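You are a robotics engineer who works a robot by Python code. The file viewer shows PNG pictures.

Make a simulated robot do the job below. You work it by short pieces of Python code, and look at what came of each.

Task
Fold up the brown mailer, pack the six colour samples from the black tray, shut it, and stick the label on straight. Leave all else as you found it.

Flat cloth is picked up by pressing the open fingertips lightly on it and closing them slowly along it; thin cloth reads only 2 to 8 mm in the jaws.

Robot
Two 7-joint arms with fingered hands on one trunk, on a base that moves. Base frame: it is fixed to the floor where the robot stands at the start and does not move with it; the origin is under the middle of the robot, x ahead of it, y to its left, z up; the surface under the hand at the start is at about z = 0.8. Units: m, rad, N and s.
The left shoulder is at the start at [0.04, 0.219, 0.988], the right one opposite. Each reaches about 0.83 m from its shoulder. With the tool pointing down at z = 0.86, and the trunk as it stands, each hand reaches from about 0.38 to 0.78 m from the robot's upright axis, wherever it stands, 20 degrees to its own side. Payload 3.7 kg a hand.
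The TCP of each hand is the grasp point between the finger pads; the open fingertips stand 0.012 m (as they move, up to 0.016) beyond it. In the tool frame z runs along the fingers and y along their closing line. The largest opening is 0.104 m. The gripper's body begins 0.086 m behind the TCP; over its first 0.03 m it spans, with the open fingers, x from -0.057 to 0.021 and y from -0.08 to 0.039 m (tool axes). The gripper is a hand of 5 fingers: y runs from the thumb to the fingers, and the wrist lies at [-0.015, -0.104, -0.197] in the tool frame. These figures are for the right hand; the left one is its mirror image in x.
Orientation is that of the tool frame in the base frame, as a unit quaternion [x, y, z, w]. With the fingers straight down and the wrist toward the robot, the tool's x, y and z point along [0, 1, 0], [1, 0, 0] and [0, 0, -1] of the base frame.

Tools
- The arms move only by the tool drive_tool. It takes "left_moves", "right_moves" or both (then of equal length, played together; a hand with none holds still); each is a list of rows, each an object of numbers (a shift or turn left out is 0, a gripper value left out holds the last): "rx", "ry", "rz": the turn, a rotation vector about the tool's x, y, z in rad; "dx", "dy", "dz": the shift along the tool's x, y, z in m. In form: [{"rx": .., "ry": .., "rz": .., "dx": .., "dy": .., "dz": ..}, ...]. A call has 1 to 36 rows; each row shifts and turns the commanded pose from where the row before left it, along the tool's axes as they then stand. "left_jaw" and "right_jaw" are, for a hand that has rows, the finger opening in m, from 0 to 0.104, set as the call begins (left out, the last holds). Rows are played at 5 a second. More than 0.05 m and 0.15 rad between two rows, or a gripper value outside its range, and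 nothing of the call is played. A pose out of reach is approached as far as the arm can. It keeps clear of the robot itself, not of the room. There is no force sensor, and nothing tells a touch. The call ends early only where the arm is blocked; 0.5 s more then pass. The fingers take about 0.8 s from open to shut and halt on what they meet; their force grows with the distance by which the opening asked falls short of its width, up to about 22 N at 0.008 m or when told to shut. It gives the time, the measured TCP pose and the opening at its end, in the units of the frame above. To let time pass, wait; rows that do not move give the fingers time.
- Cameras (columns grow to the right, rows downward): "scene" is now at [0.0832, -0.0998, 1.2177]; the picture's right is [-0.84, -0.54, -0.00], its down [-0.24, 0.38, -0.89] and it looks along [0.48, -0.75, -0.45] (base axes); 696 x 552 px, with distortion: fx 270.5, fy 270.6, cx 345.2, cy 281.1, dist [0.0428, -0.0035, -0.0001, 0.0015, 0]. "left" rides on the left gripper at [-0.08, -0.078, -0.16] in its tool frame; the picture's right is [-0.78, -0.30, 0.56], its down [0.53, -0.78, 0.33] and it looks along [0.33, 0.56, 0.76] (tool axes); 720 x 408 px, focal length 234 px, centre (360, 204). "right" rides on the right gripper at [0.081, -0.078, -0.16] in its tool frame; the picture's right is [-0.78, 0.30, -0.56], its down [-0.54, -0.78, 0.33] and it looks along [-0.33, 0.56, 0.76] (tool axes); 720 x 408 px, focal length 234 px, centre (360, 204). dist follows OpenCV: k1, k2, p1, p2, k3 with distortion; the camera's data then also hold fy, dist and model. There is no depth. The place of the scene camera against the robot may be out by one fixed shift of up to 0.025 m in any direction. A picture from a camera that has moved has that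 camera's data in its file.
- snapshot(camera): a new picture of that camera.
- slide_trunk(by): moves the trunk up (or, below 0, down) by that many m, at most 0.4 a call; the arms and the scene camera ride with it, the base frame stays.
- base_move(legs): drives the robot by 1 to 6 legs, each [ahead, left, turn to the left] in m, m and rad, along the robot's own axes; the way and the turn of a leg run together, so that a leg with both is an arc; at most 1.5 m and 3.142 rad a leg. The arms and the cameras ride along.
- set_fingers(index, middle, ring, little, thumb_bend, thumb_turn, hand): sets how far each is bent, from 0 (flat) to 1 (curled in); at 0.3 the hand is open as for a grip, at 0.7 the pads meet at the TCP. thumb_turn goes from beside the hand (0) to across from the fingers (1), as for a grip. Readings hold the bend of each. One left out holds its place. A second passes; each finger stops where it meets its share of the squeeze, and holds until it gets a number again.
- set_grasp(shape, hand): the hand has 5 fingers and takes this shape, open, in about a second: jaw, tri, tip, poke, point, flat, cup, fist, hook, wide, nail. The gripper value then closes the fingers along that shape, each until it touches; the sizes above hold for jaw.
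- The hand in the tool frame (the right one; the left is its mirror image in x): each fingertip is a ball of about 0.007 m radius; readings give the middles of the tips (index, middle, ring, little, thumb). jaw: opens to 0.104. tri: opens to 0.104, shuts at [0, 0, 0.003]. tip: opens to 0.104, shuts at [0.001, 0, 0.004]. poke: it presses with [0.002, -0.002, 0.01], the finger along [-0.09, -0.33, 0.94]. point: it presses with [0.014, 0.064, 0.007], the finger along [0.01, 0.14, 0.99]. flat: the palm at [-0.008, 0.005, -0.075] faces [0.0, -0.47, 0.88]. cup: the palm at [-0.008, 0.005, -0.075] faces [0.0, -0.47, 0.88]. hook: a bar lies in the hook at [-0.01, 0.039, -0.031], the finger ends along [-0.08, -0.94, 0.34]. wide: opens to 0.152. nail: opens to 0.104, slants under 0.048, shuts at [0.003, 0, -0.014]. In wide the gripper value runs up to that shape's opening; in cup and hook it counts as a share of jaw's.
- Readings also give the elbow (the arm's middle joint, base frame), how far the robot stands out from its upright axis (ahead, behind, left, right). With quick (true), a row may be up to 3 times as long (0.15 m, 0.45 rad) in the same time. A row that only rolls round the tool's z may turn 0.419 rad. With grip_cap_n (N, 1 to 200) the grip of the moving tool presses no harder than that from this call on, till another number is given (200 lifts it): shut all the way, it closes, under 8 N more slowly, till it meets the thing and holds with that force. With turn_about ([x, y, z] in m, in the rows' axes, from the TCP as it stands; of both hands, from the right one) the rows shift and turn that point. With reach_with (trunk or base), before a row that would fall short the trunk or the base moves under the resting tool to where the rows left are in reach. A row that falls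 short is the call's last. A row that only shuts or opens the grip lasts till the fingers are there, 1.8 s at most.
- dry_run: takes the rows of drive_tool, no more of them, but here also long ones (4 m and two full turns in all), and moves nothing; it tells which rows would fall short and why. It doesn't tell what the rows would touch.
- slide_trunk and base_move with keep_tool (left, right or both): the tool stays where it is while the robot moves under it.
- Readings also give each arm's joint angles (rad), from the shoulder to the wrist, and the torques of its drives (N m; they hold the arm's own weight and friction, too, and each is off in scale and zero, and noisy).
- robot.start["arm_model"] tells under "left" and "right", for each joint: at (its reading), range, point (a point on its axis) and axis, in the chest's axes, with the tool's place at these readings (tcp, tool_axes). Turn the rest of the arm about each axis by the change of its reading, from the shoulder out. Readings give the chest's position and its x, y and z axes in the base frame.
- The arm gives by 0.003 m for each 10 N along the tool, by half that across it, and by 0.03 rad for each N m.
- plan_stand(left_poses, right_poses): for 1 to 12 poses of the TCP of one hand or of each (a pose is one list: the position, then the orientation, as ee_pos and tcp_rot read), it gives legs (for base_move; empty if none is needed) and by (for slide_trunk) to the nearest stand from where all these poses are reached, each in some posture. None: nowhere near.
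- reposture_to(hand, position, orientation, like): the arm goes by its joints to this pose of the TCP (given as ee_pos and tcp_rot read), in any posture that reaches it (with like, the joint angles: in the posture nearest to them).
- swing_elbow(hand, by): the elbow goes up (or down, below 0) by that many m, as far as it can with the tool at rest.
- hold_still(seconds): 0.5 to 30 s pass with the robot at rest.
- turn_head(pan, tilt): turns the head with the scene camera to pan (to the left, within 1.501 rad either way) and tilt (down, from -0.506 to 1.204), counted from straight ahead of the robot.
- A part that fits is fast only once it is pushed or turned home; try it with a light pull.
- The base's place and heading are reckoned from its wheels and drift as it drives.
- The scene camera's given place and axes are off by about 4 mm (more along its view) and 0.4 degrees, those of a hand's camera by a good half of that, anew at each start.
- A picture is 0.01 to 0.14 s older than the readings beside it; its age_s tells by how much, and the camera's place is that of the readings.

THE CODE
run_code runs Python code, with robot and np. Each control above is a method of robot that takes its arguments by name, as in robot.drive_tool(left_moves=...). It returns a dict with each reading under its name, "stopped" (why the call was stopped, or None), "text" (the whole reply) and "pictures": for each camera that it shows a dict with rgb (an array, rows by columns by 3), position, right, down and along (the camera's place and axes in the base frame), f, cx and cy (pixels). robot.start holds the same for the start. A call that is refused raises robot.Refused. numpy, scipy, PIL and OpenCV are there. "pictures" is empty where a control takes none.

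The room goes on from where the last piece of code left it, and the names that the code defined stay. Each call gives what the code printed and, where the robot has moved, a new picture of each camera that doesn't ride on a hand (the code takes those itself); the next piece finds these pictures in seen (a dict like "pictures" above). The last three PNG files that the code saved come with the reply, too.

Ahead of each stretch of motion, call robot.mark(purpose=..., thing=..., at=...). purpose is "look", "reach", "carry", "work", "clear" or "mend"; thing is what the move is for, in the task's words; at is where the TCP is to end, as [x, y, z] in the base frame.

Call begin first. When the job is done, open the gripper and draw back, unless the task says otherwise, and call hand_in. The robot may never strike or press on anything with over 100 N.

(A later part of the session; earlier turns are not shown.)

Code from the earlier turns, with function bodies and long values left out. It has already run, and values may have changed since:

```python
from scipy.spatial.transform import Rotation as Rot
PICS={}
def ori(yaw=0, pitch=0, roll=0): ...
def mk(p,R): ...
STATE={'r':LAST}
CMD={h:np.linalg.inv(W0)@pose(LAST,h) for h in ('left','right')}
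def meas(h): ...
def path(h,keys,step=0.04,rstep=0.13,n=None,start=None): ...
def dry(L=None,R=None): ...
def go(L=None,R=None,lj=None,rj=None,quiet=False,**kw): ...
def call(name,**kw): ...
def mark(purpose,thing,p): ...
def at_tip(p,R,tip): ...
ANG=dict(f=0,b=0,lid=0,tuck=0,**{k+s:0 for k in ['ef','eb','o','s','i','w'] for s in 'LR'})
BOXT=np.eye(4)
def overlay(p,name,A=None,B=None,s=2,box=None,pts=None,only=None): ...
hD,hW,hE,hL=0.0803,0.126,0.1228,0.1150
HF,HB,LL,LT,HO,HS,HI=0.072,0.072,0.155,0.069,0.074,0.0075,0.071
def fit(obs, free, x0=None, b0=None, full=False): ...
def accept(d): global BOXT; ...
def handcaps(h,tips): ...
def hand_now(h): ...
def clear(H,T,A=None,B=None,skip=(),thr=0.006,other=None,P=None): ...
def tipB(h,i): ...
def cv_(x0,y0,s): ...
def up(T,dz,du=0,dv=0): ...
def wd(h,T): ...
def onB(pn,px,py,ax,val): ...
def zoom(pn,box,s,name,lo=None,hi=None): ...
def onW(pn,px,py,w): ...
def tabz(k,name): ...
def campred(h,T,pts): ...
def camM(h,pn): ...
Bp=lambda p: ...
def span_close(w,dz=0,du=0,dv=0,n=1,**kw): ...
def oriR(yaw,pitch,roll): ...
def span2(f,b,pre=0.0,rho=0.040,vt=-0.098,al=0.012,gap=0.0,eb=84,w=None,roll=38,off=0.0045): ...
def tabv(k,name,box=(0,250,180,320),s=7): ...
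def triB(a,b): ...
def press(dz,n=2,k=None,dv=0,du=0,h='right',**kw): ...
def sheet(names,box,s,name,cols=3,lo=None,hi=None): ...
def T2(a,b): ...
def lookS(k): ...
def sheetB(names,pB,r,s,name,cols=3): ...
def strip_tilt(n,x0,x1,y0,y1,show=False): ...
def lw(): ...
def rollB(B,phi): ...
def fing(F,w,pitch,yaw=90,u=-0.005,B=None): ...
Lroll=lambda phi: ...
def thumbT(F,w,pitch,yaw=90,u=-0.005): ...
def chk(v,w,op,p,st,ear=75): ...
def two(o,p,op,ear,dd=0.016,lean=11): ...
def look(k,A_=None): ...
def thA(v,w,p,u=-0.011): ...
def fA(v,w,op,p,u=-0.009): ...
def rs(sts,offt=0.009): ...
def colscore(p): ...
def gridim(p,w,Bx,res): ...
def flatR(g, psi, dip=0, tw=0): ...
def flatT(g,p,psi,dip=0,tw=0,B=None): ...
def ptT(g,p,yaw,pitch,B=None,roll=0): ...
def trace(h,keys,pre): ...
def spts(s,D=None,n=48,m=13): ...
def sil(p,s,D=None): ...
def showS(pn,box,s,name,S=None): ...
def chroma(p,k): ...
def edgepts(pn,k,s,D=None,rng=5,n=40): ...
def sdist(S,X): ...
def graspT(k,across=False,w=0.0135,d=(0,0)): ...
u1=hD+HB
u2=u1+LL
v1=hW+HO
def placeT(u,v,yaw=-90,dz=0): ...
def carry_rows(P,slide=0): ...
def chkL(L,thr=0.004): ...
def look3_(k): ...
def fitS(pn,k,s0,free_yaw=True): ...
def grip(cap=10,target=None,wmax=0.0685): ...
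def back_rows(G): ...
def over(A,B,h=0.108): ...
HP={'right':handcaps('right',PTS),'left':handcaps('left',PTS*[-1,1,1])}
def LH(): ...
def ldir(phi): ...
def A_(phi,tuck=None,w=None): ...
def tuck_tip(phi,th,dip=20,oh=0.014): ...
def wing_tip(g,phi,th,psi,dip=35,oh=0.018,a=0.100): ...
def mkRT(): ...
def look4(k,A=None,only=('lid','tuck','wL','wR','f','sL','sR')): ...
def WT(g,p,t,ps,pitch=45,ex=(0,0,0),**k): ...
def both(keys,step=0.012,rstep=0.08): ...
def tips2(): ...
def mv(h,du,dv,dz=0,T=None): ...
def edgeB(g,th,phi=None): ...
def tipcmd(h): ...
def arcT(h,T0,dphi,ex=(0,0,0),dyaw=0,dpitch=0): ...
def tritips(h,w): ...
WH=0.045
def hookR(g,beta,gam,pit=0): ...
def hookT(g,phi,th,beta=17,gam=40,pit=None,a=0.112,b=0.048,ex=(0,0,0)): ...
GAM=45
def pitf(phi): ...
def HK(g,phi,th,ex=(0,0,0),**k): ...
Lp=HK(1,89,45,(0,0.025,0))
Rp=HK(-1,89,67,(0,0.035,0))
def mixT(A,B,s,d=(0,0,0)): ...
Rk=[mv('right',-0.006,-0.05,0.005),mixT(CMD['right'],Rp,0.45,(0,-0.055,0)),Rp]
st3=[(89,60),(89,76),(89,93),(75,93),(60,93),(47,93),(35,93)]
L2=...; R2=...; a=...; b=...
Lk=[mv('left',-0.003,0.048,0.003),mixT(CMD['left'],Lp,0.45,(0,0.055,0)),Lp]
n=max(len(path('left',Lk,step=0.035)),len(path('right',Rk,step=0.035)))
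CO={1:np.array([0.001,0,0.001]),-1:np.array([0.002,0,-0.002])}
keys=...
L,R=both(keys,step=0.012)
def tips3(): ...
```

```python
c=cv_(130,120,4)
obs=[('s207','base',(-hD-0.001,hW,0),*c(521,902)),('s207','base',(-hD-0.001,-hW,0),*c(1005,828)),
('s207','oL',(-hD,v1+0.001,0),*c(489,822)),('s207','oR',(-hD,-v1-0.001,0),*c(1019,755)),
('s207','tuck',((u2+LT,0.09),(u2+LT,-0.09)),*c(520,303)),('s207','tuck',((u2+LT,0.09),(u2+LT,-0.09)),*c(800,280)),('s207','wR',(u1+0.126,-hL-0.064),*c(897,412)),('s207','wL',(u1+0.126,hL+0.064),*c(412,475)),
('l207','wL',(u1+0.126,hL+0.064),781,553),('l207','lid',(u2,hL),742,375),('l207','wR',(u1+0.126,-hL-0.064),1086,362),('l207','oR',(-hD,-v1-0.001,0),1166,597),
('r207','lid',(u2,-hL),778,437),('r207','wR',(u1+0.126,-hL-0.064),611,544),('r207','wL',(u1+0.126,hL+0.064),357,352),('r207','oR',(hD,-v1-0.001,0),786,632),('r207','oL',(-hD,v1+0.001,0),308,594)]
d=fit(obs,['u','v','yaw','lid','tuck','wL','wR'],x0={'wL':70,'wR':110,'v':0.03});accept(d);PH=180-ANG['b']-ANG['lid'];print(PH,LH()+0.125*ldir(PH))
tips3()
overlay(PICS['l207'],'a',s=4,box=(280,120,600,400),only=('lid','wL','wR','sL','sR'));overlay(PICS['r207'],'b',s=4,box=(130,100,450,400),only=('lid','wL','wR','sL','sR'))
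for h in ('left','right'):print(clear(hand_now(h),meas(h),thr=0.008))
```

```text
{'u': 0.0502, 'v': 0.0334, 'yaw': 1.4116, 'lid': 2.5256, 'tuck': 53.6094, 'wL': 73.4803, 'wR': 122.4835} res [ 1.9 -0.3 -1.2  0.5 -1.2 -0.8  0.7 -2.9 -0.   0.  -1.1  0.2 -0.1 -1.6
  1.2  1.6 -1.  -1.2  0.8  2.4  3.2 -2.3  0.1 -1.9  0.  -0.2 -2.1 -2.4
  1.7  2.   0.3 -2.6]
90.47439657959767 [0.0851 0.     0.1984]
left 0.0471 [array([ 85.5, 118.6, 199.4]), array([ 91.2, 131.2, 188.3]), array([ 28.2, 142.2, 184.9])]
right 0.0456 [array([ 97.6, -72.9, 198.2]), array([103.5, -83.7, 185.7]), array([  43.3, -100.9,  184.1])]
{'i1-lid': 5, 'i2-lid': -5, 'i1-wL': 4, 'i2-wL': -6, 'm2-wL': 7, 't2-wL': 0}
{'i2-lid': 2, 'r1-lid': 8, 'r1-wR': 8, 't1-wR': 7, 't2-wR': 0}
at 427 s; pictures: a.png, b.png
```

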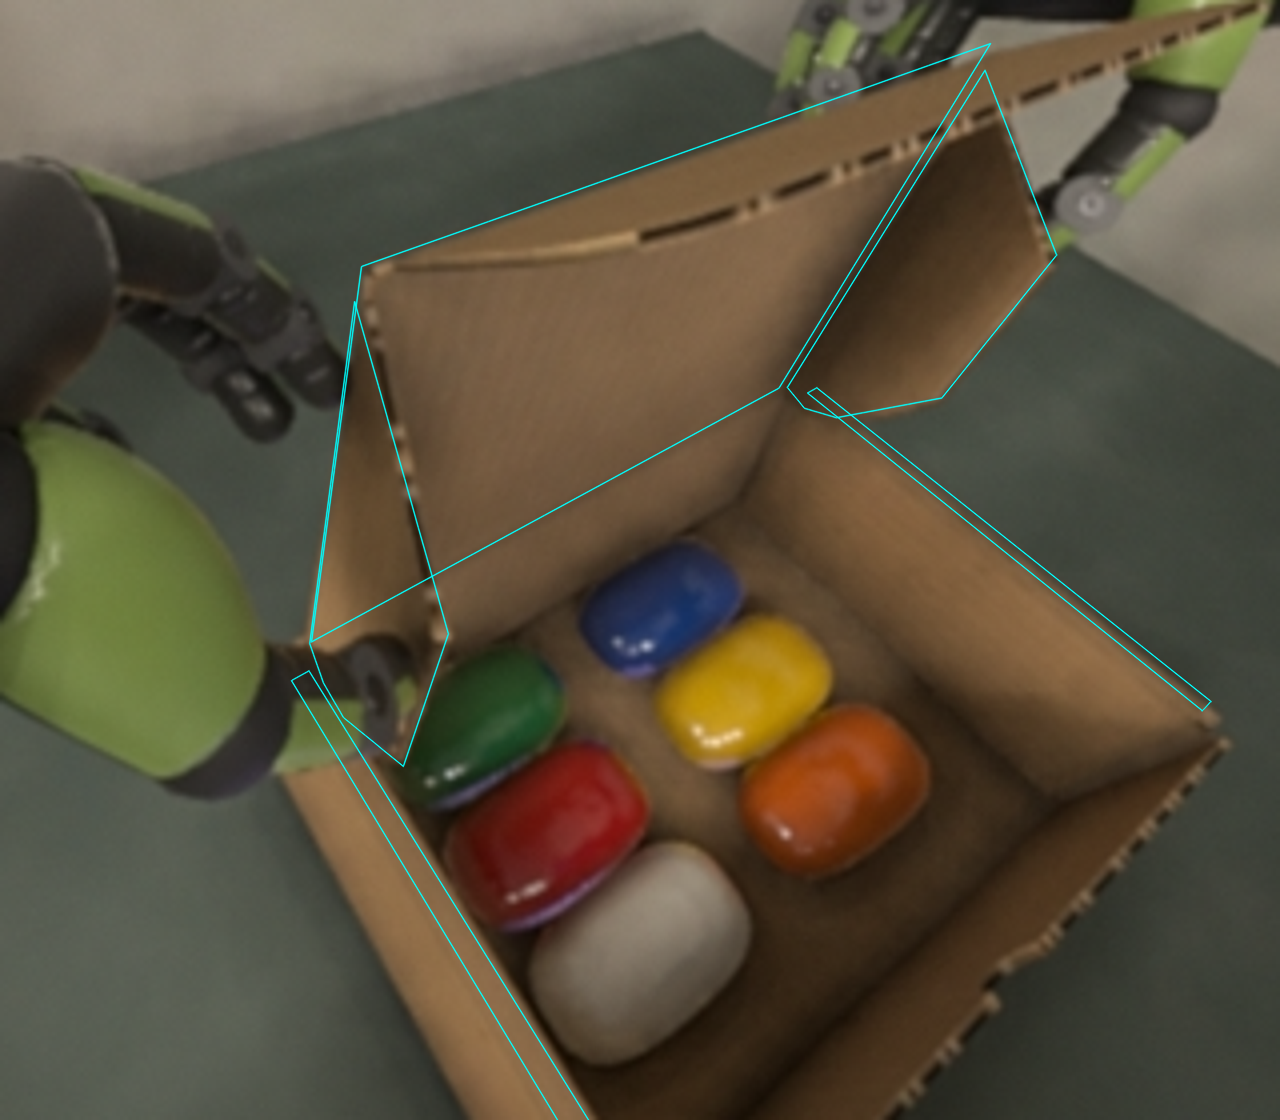

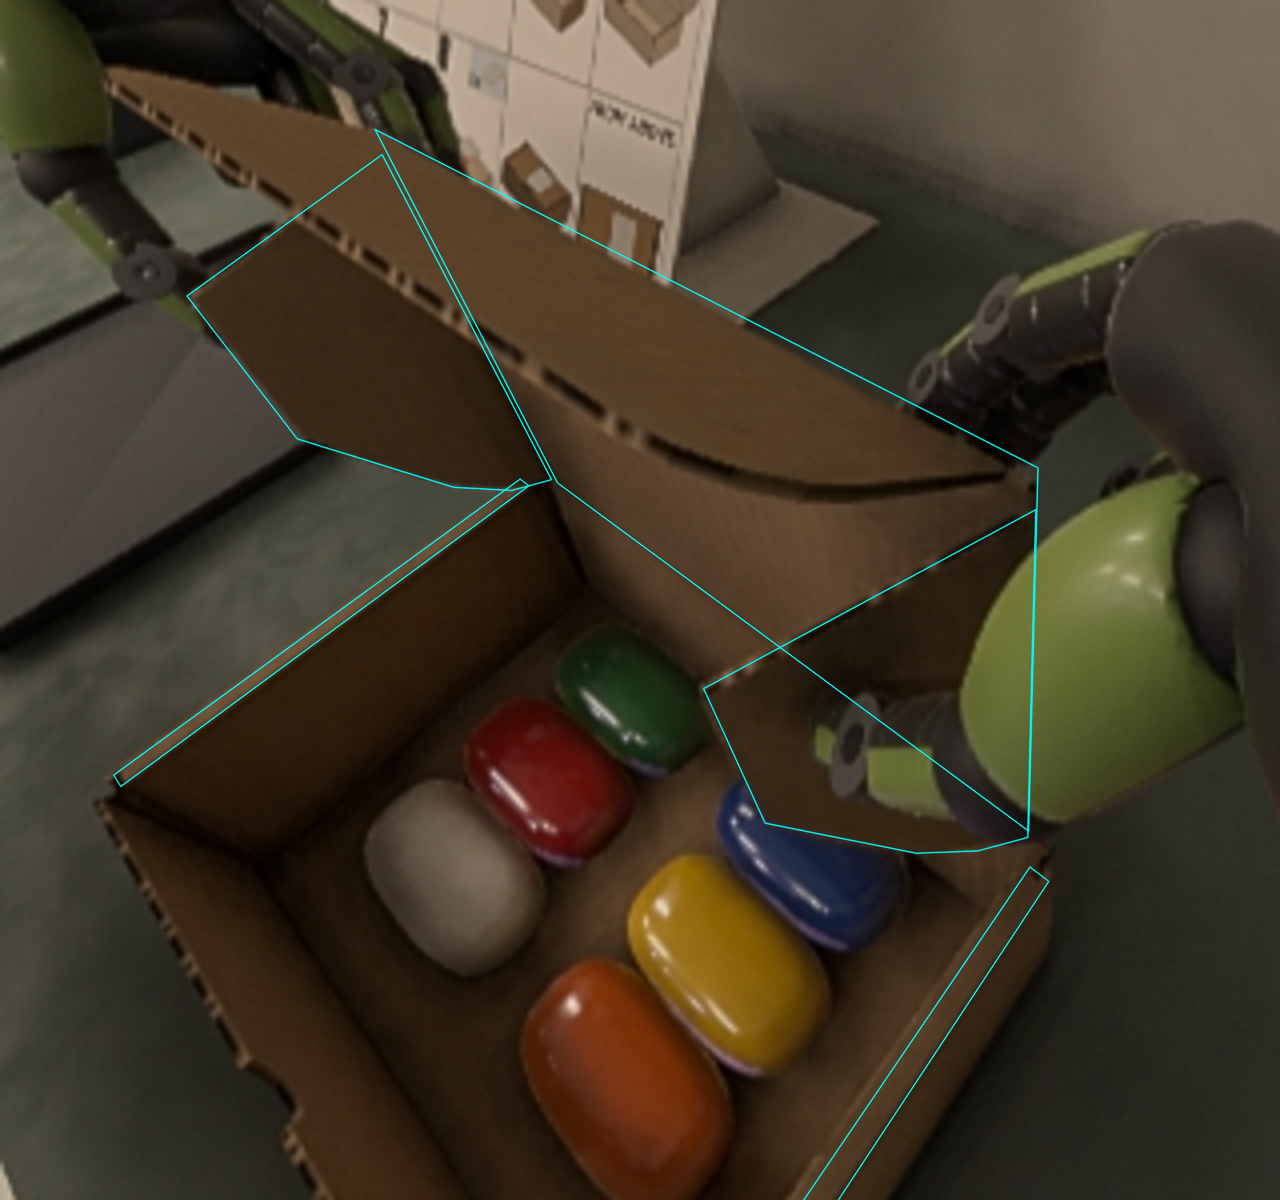

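```python
Lk=[HK(1,89,92,(0.002,0.024,0)),HK(1,89,92,(0.003,0.022,0)),HK(1,89,92,(0.003,0.011,0)),HK(1,89,96,(0.003,0,0))]
Rk=[CMD['right'],mixT(CMD['right'],HK(-1,89,102,(0.002,0,0)),0.2),mixT(CMD['right'],HK(-1,89,102,(0.002,0,0)),0.6),HK(-1,89,102,(0.002,0,0))]
L,R=both(list(zip(Lk,Rk)),step=0.012)
mark('mend','left wing of the mailer lid',L[-1][:3,3]);go(L,R,lj=0.064)
tips3();look4(208,A_(89,None,96))
```

```text
left pos [0.113  0.1483 0.1893] err mm [-0.6  1.6 -1.1] rot 0.006 w 0.0637 q [ 0.81  0.91 -0.55  1.84  1.41 -0.99  0.68] elb [-0.17  0.49  0.19]
   tips [[146.2, 130.0, 196.8], [152.1, 141.5, 186.4], [118.1, 205.0, 210.6], [121.6, 217.8, 207.9], [75.8, 157.6, 181.5]]
right pos [ 0.1174 -0.0745  0.1914] err mm [-1.5 -3.   4. ] rot 0.005 w 0.045 q [ 2.07  0.54 -2.43  1.46  0.3   0.48  2.44] elb [-0.2  -0.35  0.44]
   tips [[142.7, -56.6, 198.6], [147.5, -68.1, 185.9], [125.6, -130.3, 214.1], [128.9, -143.3, 210.1], [88.8, -82.1, 184.8]]
left 0.0637 [array([ 98.4,  94.1, 198.3]), array([104.5, 105.5, 187.9]), array([ 28.6, 123.5, 183. ])]
right 0.045 [array([ 90.2, -92.2, 200.1]), array([  94.8, -104. ,  187.4]), array([  35.7, -116.4,  186.3])]
at 429 s; pictures: scene, a.png, b.png, c.png
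```

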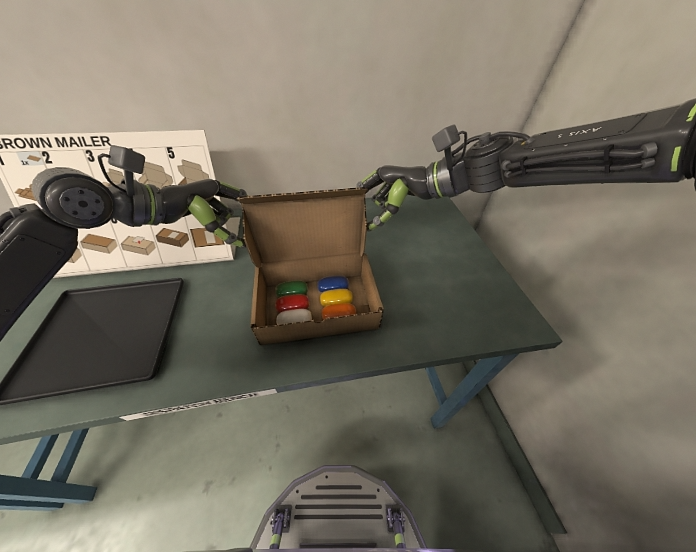

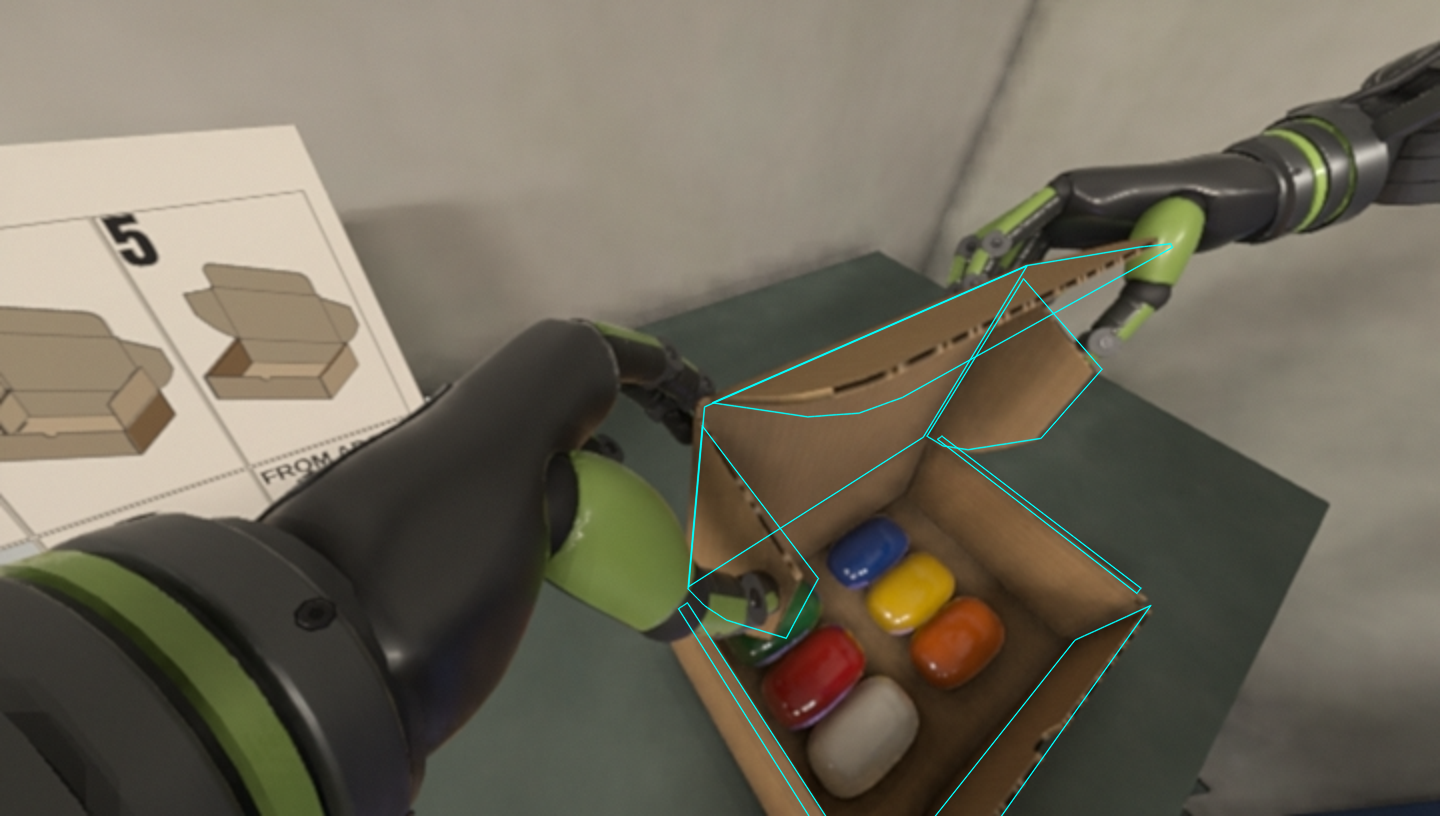

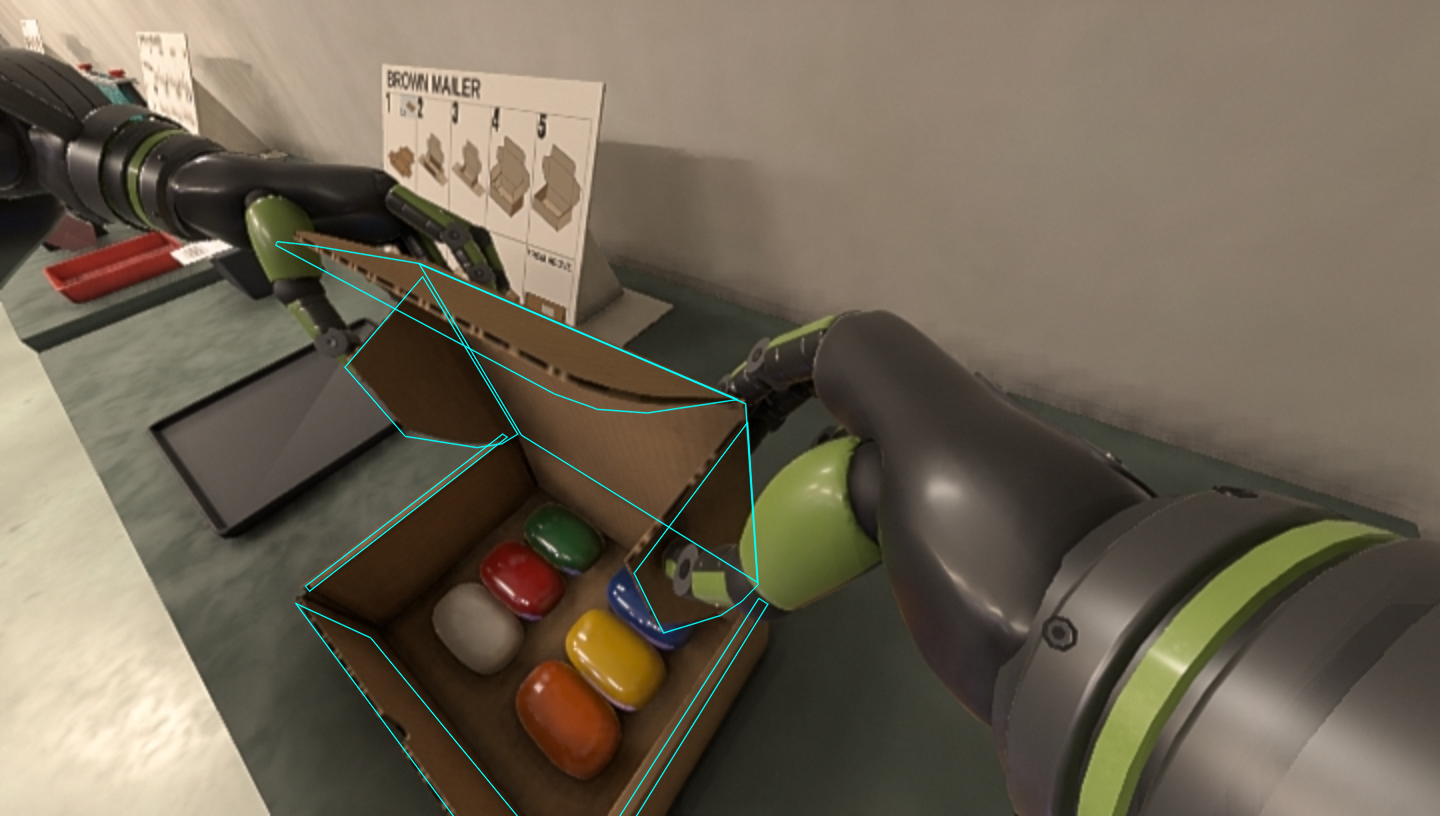

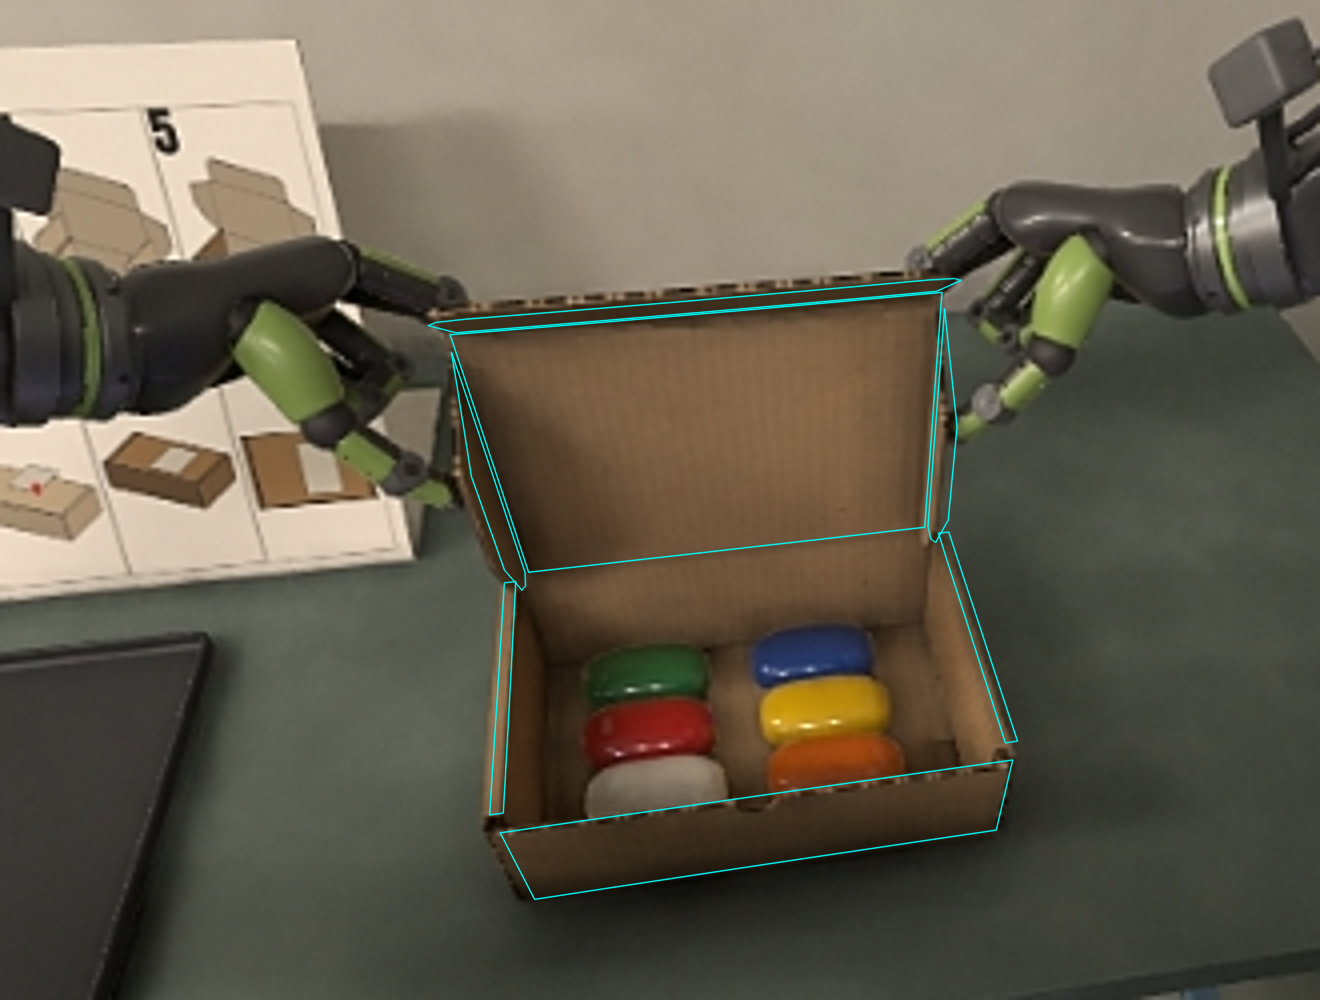

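```python
keys=[(HK(1,p,98,(0.002,0,0)),HK(-1,p,100,(0.001,0,-0.001))) for p in (86,80,73,66,58)]
L,R=both(keys,step=0.02,rstep=0.12)
mark('work','lid of the mailer',L[-1][:3,3]);go(L,R,lj=0.047)
tips3();look4(209,A_(58,None,96))
```

```text
left pos [0.057  0.1442 0.1627] err mm [-0.4  0.6  3.1] rot 0.012 w 0.0408 q [ 0.35  1.06 -0.41  2.2   0.96 -0.52  0.74] elb [-0.25  0.53  0.17]
   tips [[76.3, 127.8, 179.4], [83.8, 140.7, 169.2], [52.3, 202.7, 188.6], [56.5, 214.6, 186.9], [34.9, 150.6, 145.3]]
right pos [ 0.0616 -0.0767  0.1579] err mm [-1.2 -2.1  2.3] rot 0.006 w 0.0459 q [ 1.62  0.95 -1.89  1.87  0.16  0.07  1.87] elb [-0.27 -0.43  0.32]
   tips [[80.6, -59.1, 174.4], [91.2, -70.4, 165.2], [59.9, -132.7, 181.4], [64.5, -145.8, 178.9], [38.1, -84.1, 140.1]]
left 0.0408 [array([ 28.5,  93.7, 180.9]), array([ 36.3, 106.4, 170.7]), array([-12.4, 117.5, 146.8])]
right 0.0459 [array([ 28.1, -93.3, 175.9]), array([  38.5, -104.8,  166.7]), array([ -15. , -117.2,  141.6])]
at 431 s; pictures: scene, a.png, b.png, c.png
```

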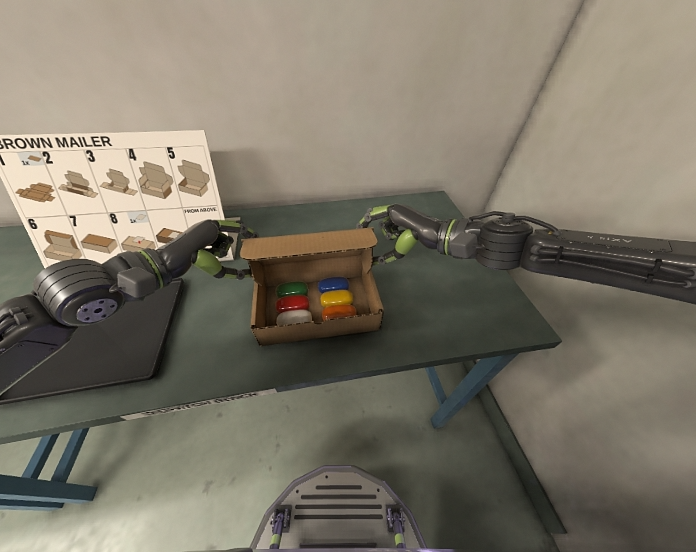

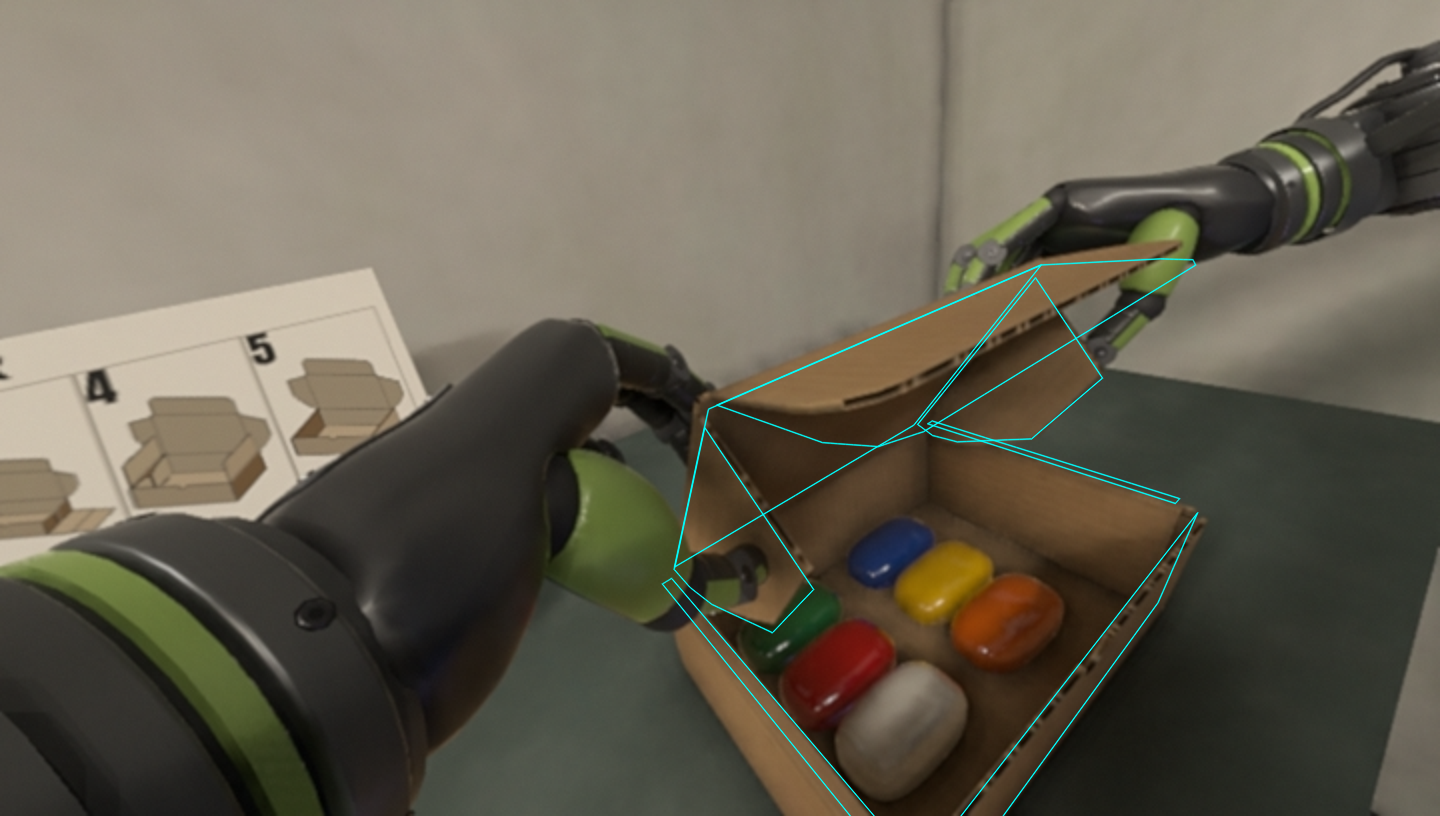

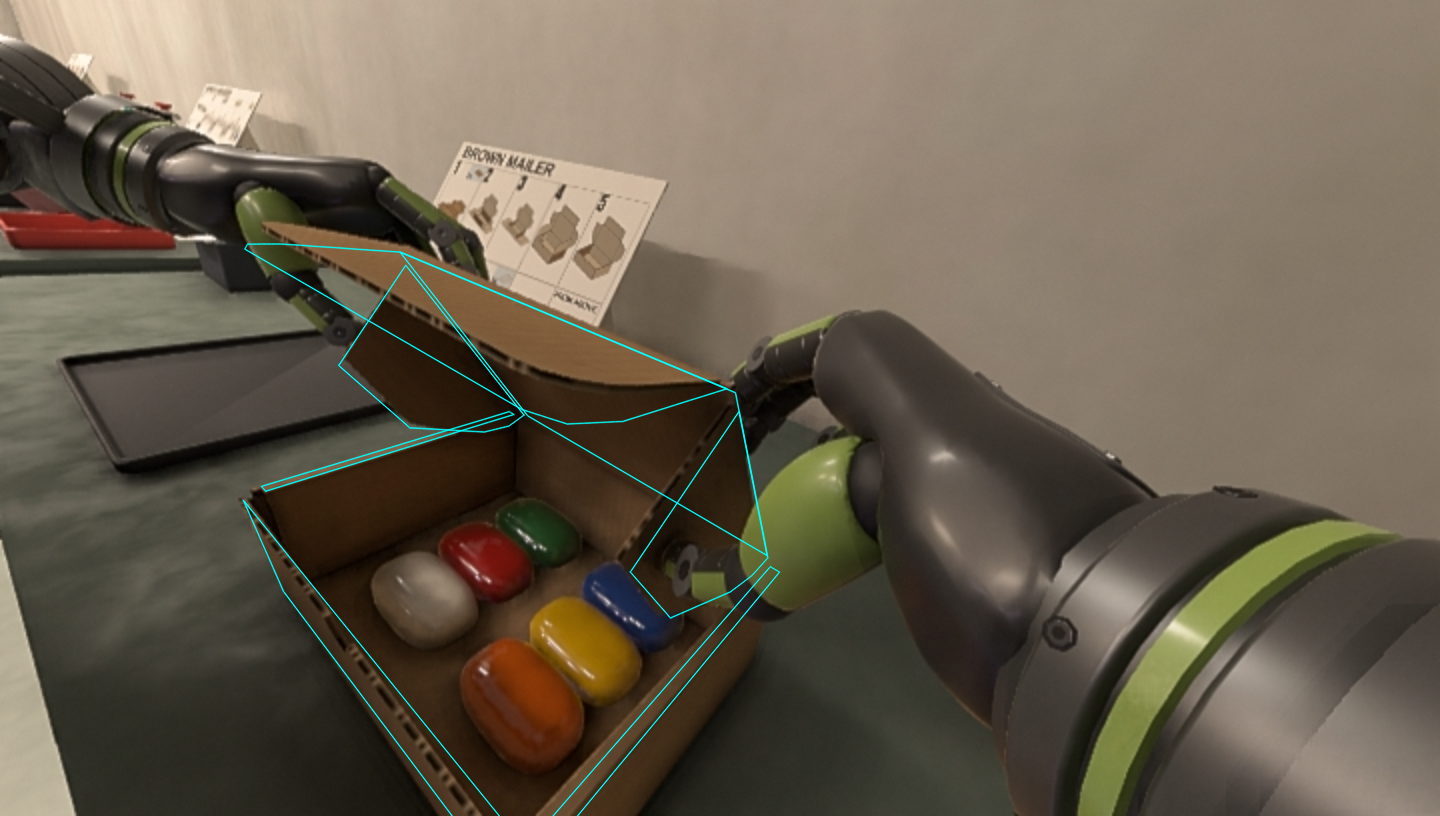

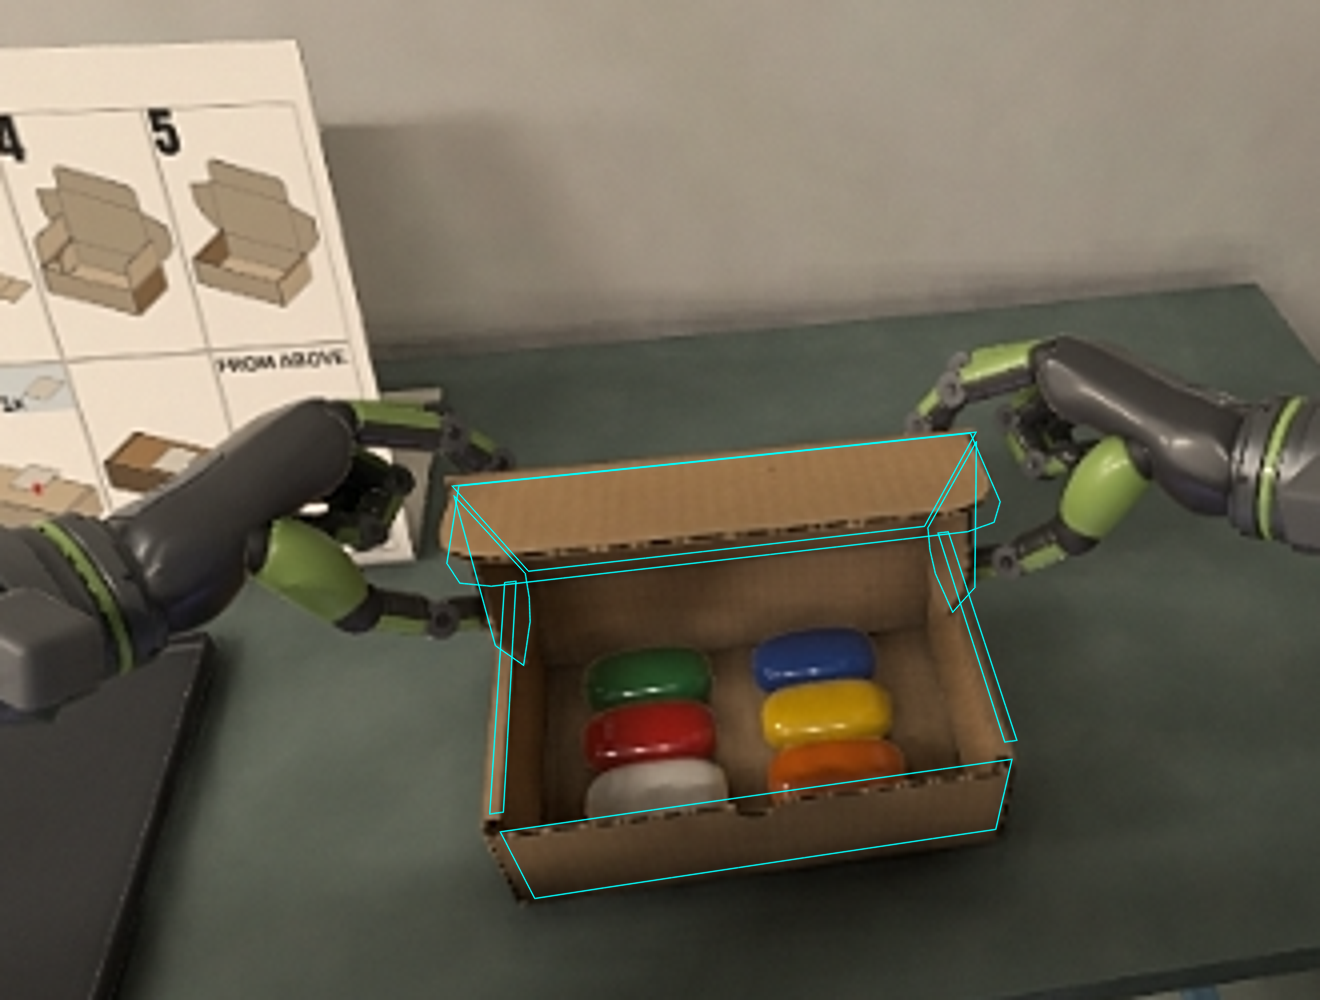

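```python
c=cv_(130,120,4)
obs=[('s209','base',(-hD-0.001,hW,0),*c(520,905)),('s209','base',(-hD-0.001,-hW,0),*c(1002,837)),
('s209','oL',(-hD,v1+0.001,0),*c(483,826)),('s209','oR',(-hD,-v1-0.001,0),*c(1016,762)),
('s209','tuck',((u2+LT,0.09),(u2+LT,-0.09)),*c(520,555)),('s209','tuck',((u2+LT,0.09),(u2+LT,-0.09)),*c(900,517)),('s209','lid',(u2,hL,0),*c(446,478)),('s209','lid',(u2,-hL,0),*c(972,433)),
('l209','wL',(u1+0.126,hL+0.064),812,578),('l209','lid',(u2,hL),697,401),('l209','oR',(-hD,-v1-0.001,0),1196,508),
('r209','lid',(u2,-hL),735,386),('r209','wR',(u1+0.126,-hL-0.064),617,563),('r209','oL',(-hD,v1+0.001,0),252,490),('r209','tuck',((u2+LT,0.09),(u2+LT,-0.09)),440,322),('l209','tuck',((u2+LT,0.09),(u2+LT,-0.09)),990,340)]
d=fit(obs,['u','v','yaw','lid','tuck','wL','wR'],x0={'wL':95,'wR':100,'lid':33});accept(d);PH=180-ANG['b']-ANG['lid'];print(PH)
tips3()
overlay(PICS['l209'],'a',s=4,box=(280,120,620,408),only=('lid','wL','wR','sL','sR','tuck','f'));overlay(PICS['s209'],'c',s=6,box=(230,210,400,360),only=('lid','wL','wR','sL','sR','tuck','f'))
for h in ('left','right'):print(clear(hand_now(h),meas(h),thr=0.008))
print(onB('s209',*c(730,803),0,-0.0847),onB('s209',*c(773,799),0,-0.0847),onB('s209',*c(752,811),0,-0.0847))
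```

```text
{'u': 0.0473, 'v': 0.0343, 'yaw': 0.3615, 'lid': 33.4393, 'tuck': 47.2266, 'wL': 98.3842, 'wR': 97.6552} res [ 0.9 -0.9 -1.2  0.2 -1.1 -1.7  0.6 -2.6  0.7  0.6  0.4 -1.2  0.4 -1.9
 -0.4 -0.4  1.6  0.1  1.4 -2.4 -1.7  0.1  0.2 -0.2 -1.8 -3.2  0.5 -1. ]
59.5607241302394
left 0.0408 [array([ 29.6,  93.3, 180.9]), array([ 37.2, 106.2, 170.7]), array([-11.7, 116.4, 146.8])]
right 0.0459 [array([ 32.7, -93.6, 175.9]), array([  43.2, -105. ,  166.7]), array([ -10. , -118.3,  141.6])]
{'i1-lid': 7, 'i2-lid': -3, 'm2-lid': -2, 'm2-wL': 5, 't2-wL': -2}
{'i1-lid': 7, 'i2-lid': -3, 'm2-lid': 1, 'm2-wR': 8, 't2-wR': 0}
[-0.0847  0.0134  0.0715] [-0.0847 -0.0072  0.0702] [-0.0847  0.0035  0.0621]
at 431 s; pictures: a.png, c.png
```

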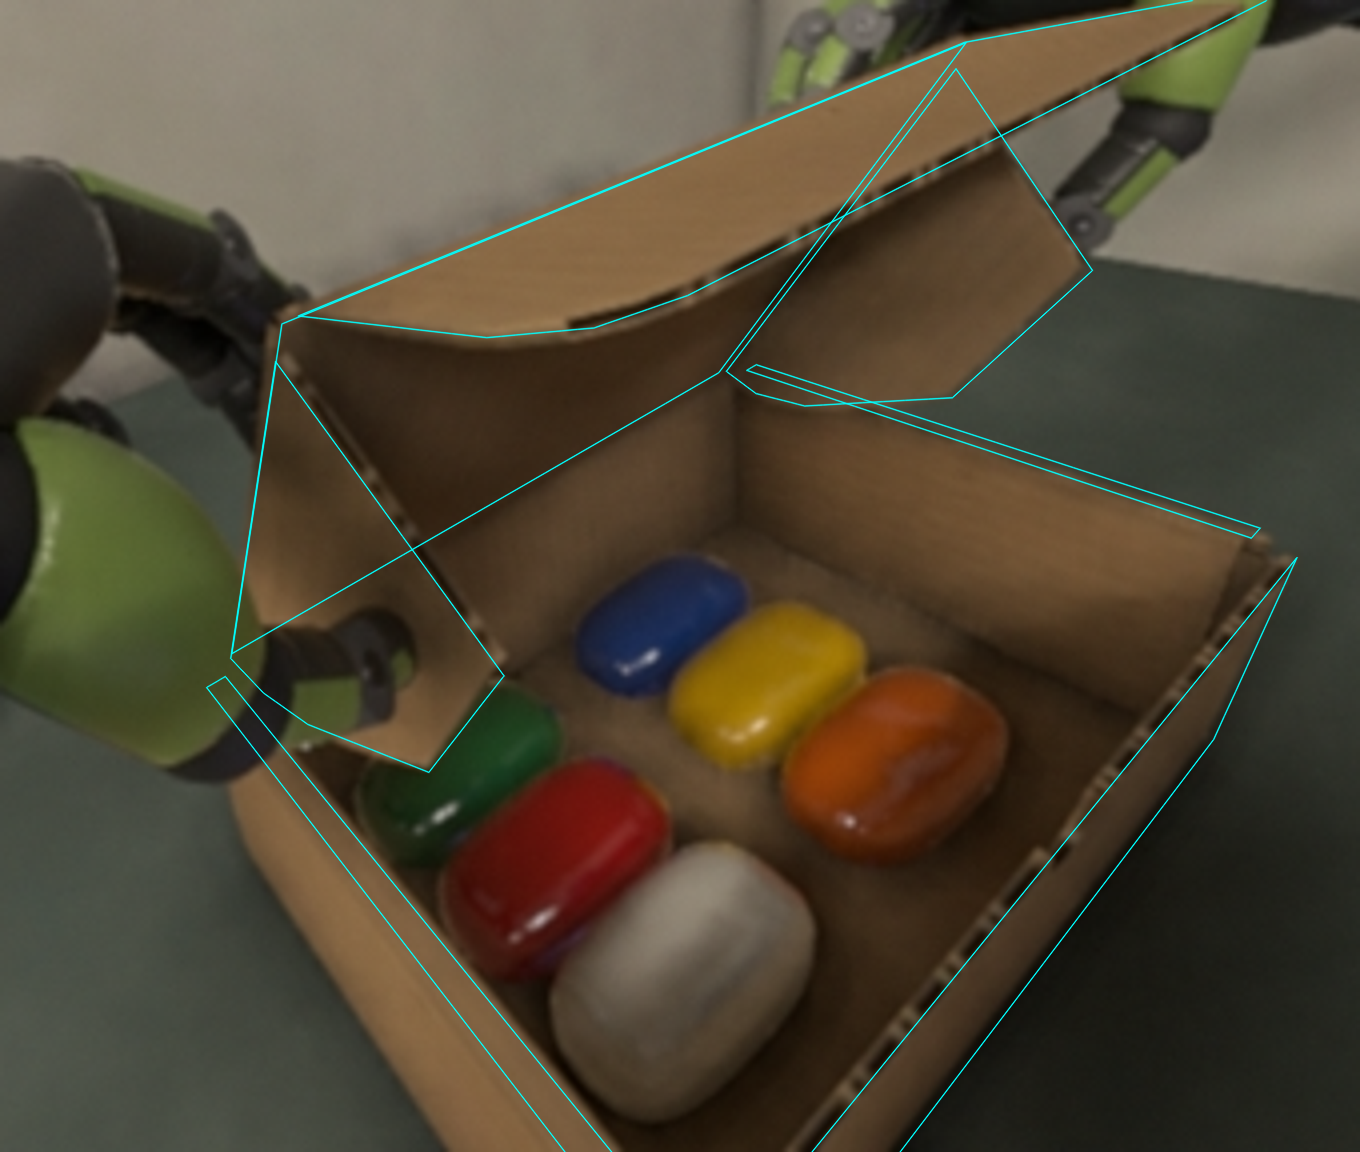

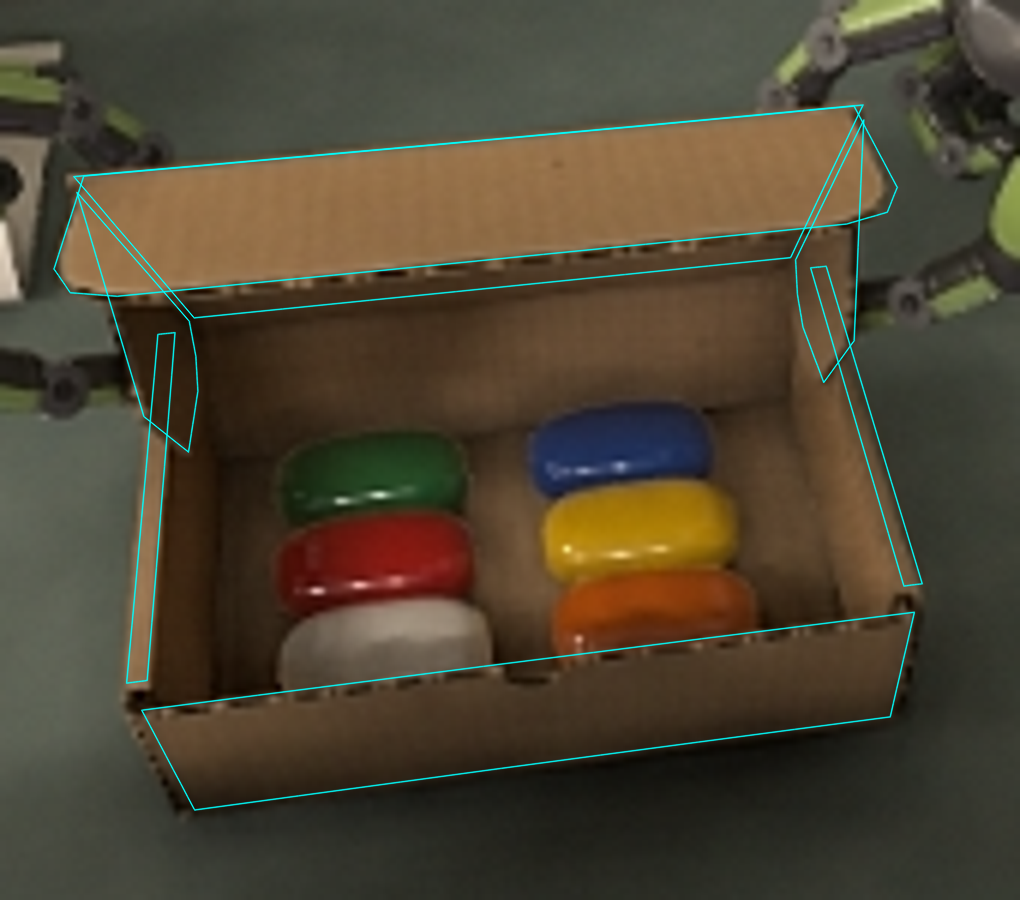

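```python
WL=0.054;tl_=tritips('left',WL);HL_=handcaps('left',tl_)
LA=BOXT@at_tip([-0.040,0.1255,0.0835],hookR(1,17,45,50),tl_[4])
def phi_of(p):
    x=p-LH();r=np.hypot(x[0],x[2]);return np.degrees(np.arctan2(x[2],-x[0])-np.arcsin(0.0085/r)),r
iB=np.linalg.inv(BOXT)
for i in (0,1):p=(iB@LA@np.r_[tl_[i],1])[:3];print(p.round(4),phi_of(p))
print(clear(HL_,LA,A_(32,None,89),thr=0.008))
def sh_y(T,d):T=T.copy();T[:3,3]+=T[:3,1]*d;return T
Lk=[sh_y(HK(1,52,96),-0.003),sh_y(HK(1,45,94),-0.004),sh_y(HK(1,38,91),-0.004),up(LA,0.003),up(LA,-0.004)]
Rk=[HK(-1,52,98),HK(-1,45,95),HK(-1,38,92),HK(-1,35,89),HK(-1,35,88)]
L,R=both(list(zip(Lk,Rk)),step=0.02,rstep=0.12)
print([clear(handcaps('right',tritips('right',WH)),R[-1],A_(34,None,89),thr=0.008)])
# right hand on the tuck
WT_=0.052;tr_=tritips('right',WT_);HR_=handcaps('right',tr_)
def tuckT(phi,th,c,pit,v=0.0,yaw=12,off=0):
    H=LH()+LL*ldir(phi);e=phi-th;p=H+c*ldir(e)+(0.0085+off)*ldir(e+90)+[0,v,0]
    return BOXT@at_tip(p,ori(yaw,pit),tr_[4])
TS=[(32,47,0.046,10,0.012),(32,47,0.046,10,0),(32,62,0.045,17,0),(32,77,0.043,25,0),(32,92,0.041,33,0),(31,105,0.040,39,0),(25,105,0.040,44,0),(19,104,0.040,49,0)]
for p,t,cc,pit,off in TS:
    T=tuckT(p,t,cc,pit,off=off);print(p,t,(iB@T@np.r_[tr_[4],1])[:3].round(4),[np.round(phi_of((iB@T@np.r_[tr_[i],1])[:3]),3) for i in (0,1)],clear(HR_,T,A_(p,t,89),thr=0.006,other=(HL_,LA)),round(wd('right',T),3))
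```

```text
[-0.0036  0.0983  0.1363] (np.float64(31.136741363366678), np.float64(0.10792449667199028))
[0.0086 0.1105 0.1309] (np.float64(32.18329792563486), np.float64(0.094919273861847))
{'i1-lid': 7, 'i2-lid': -4, 'm2-lid': -2, 't2-efL': 2, 't2-oL': -2, 't2-sL': -2, 't2-iL': -1, 'm2-wL': 1, 't2-wL': -1}
[{'i2-lid': -2, 'm2-lid': 0, 'm2-wR': 3, 't2-wR': -1}]
32 47 [-0.0971  0.      0.1634] [array([37.255,  0.156]), array([38.112,  0.153])] {} 0.323
32 47 [-0.094  -0.      0.1518] [array([34.367,  0.146]), array([35.221,  0.143])] {'i2-lid': 3, 'm2-lid': 5, 't2-tuck': -3} 0.325
32 62 [-0.0906 -0.      0.1404] [array([33.59 ,  0.142]), array([34.448,  0.139])] {'i2-lid': 1, 'm2-lid': 3, 't2-tuck': -3} 0.306
32 77 [-0.0838 -0.      0.1311] [array([34.255,  0.139]), array([35.148,  0.136])] {'i2-lid': 3, 'm2-lid': 5, 't2-tuck': -3} 0.293
32 92 [-0.0752  0.      0.1243] [array([35.732,  0.137]), array([36.675,  0.134])] {'t2-tuck': -2} 0.286
31 105 [-0.068  -0.      0.1171] [array([36.062,  0.133]), array([37.037,  0.13 ])] {'t2-tuck': -2} 0.288
25 105 [-0.0717 -0.      0.101 ] [array([30.057,  0.132]), array([30.895,  0.129])] {'t2-tuck': -2} 0.288
19 104 [-0.0744 -0.      0.0848] [array([24.005,  0.132]), array([24.689,  0.129])] {'t2-tuck': -2} 0.296
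at 431 s; pictures: none, as the robot has not moved
```

```python
mark('work','lid of the mailer',L[-1][:3,3]);go(L,R,lj=WL)
tips3();look4(210,A_(33,None,89))
```

```text
left pos [0.0247 0.153  0.109 ] err mm [-1.7  1.5  3.8] rot 0.015 w 0.054 q [-0.08  1.   -0.29  2.21  0.6  -0.11  0.59] elb [-0.33  0.53  0.14]
   tips [[43.9, 133.4, 136.5], [54.2, 145.3, 130.7], [12.8, 211.7, 131.7], [16.7, 222.4, 131.2], [5.9, 159.3, 83.7]]
right pos [ 0.029  -0.0855  0.1204] err mm [-3.  -1.3  1.3] rot 0.005 w 0.0448 q [ 0.77  1.02 -1.11  1.96 -0.1   0.09  1.5 ] elb [-0.33 -0.44  0.19]
   tips [[42.2, -68.3, 142.2], [55.0, -79.7, 136.6], [19.3, -141.6, 141.8], [24.3, -154.7, 140.7], [11.1, -91.8, 96.6]]
left 0.054 [array([ -2.8,  99.1, 138. ]), array([  7.6, 110.9, 132.2]), array([-40.7, 125.3,  85.2])]
right 0.0448 [array([  -5.8, -102.6,  143.7]), array([   7. , -114. ,  138.1]), array([ -37. , -125.8,   98.1])]
at 433 s; pictures: scene, a.png, b.png, c.png
```

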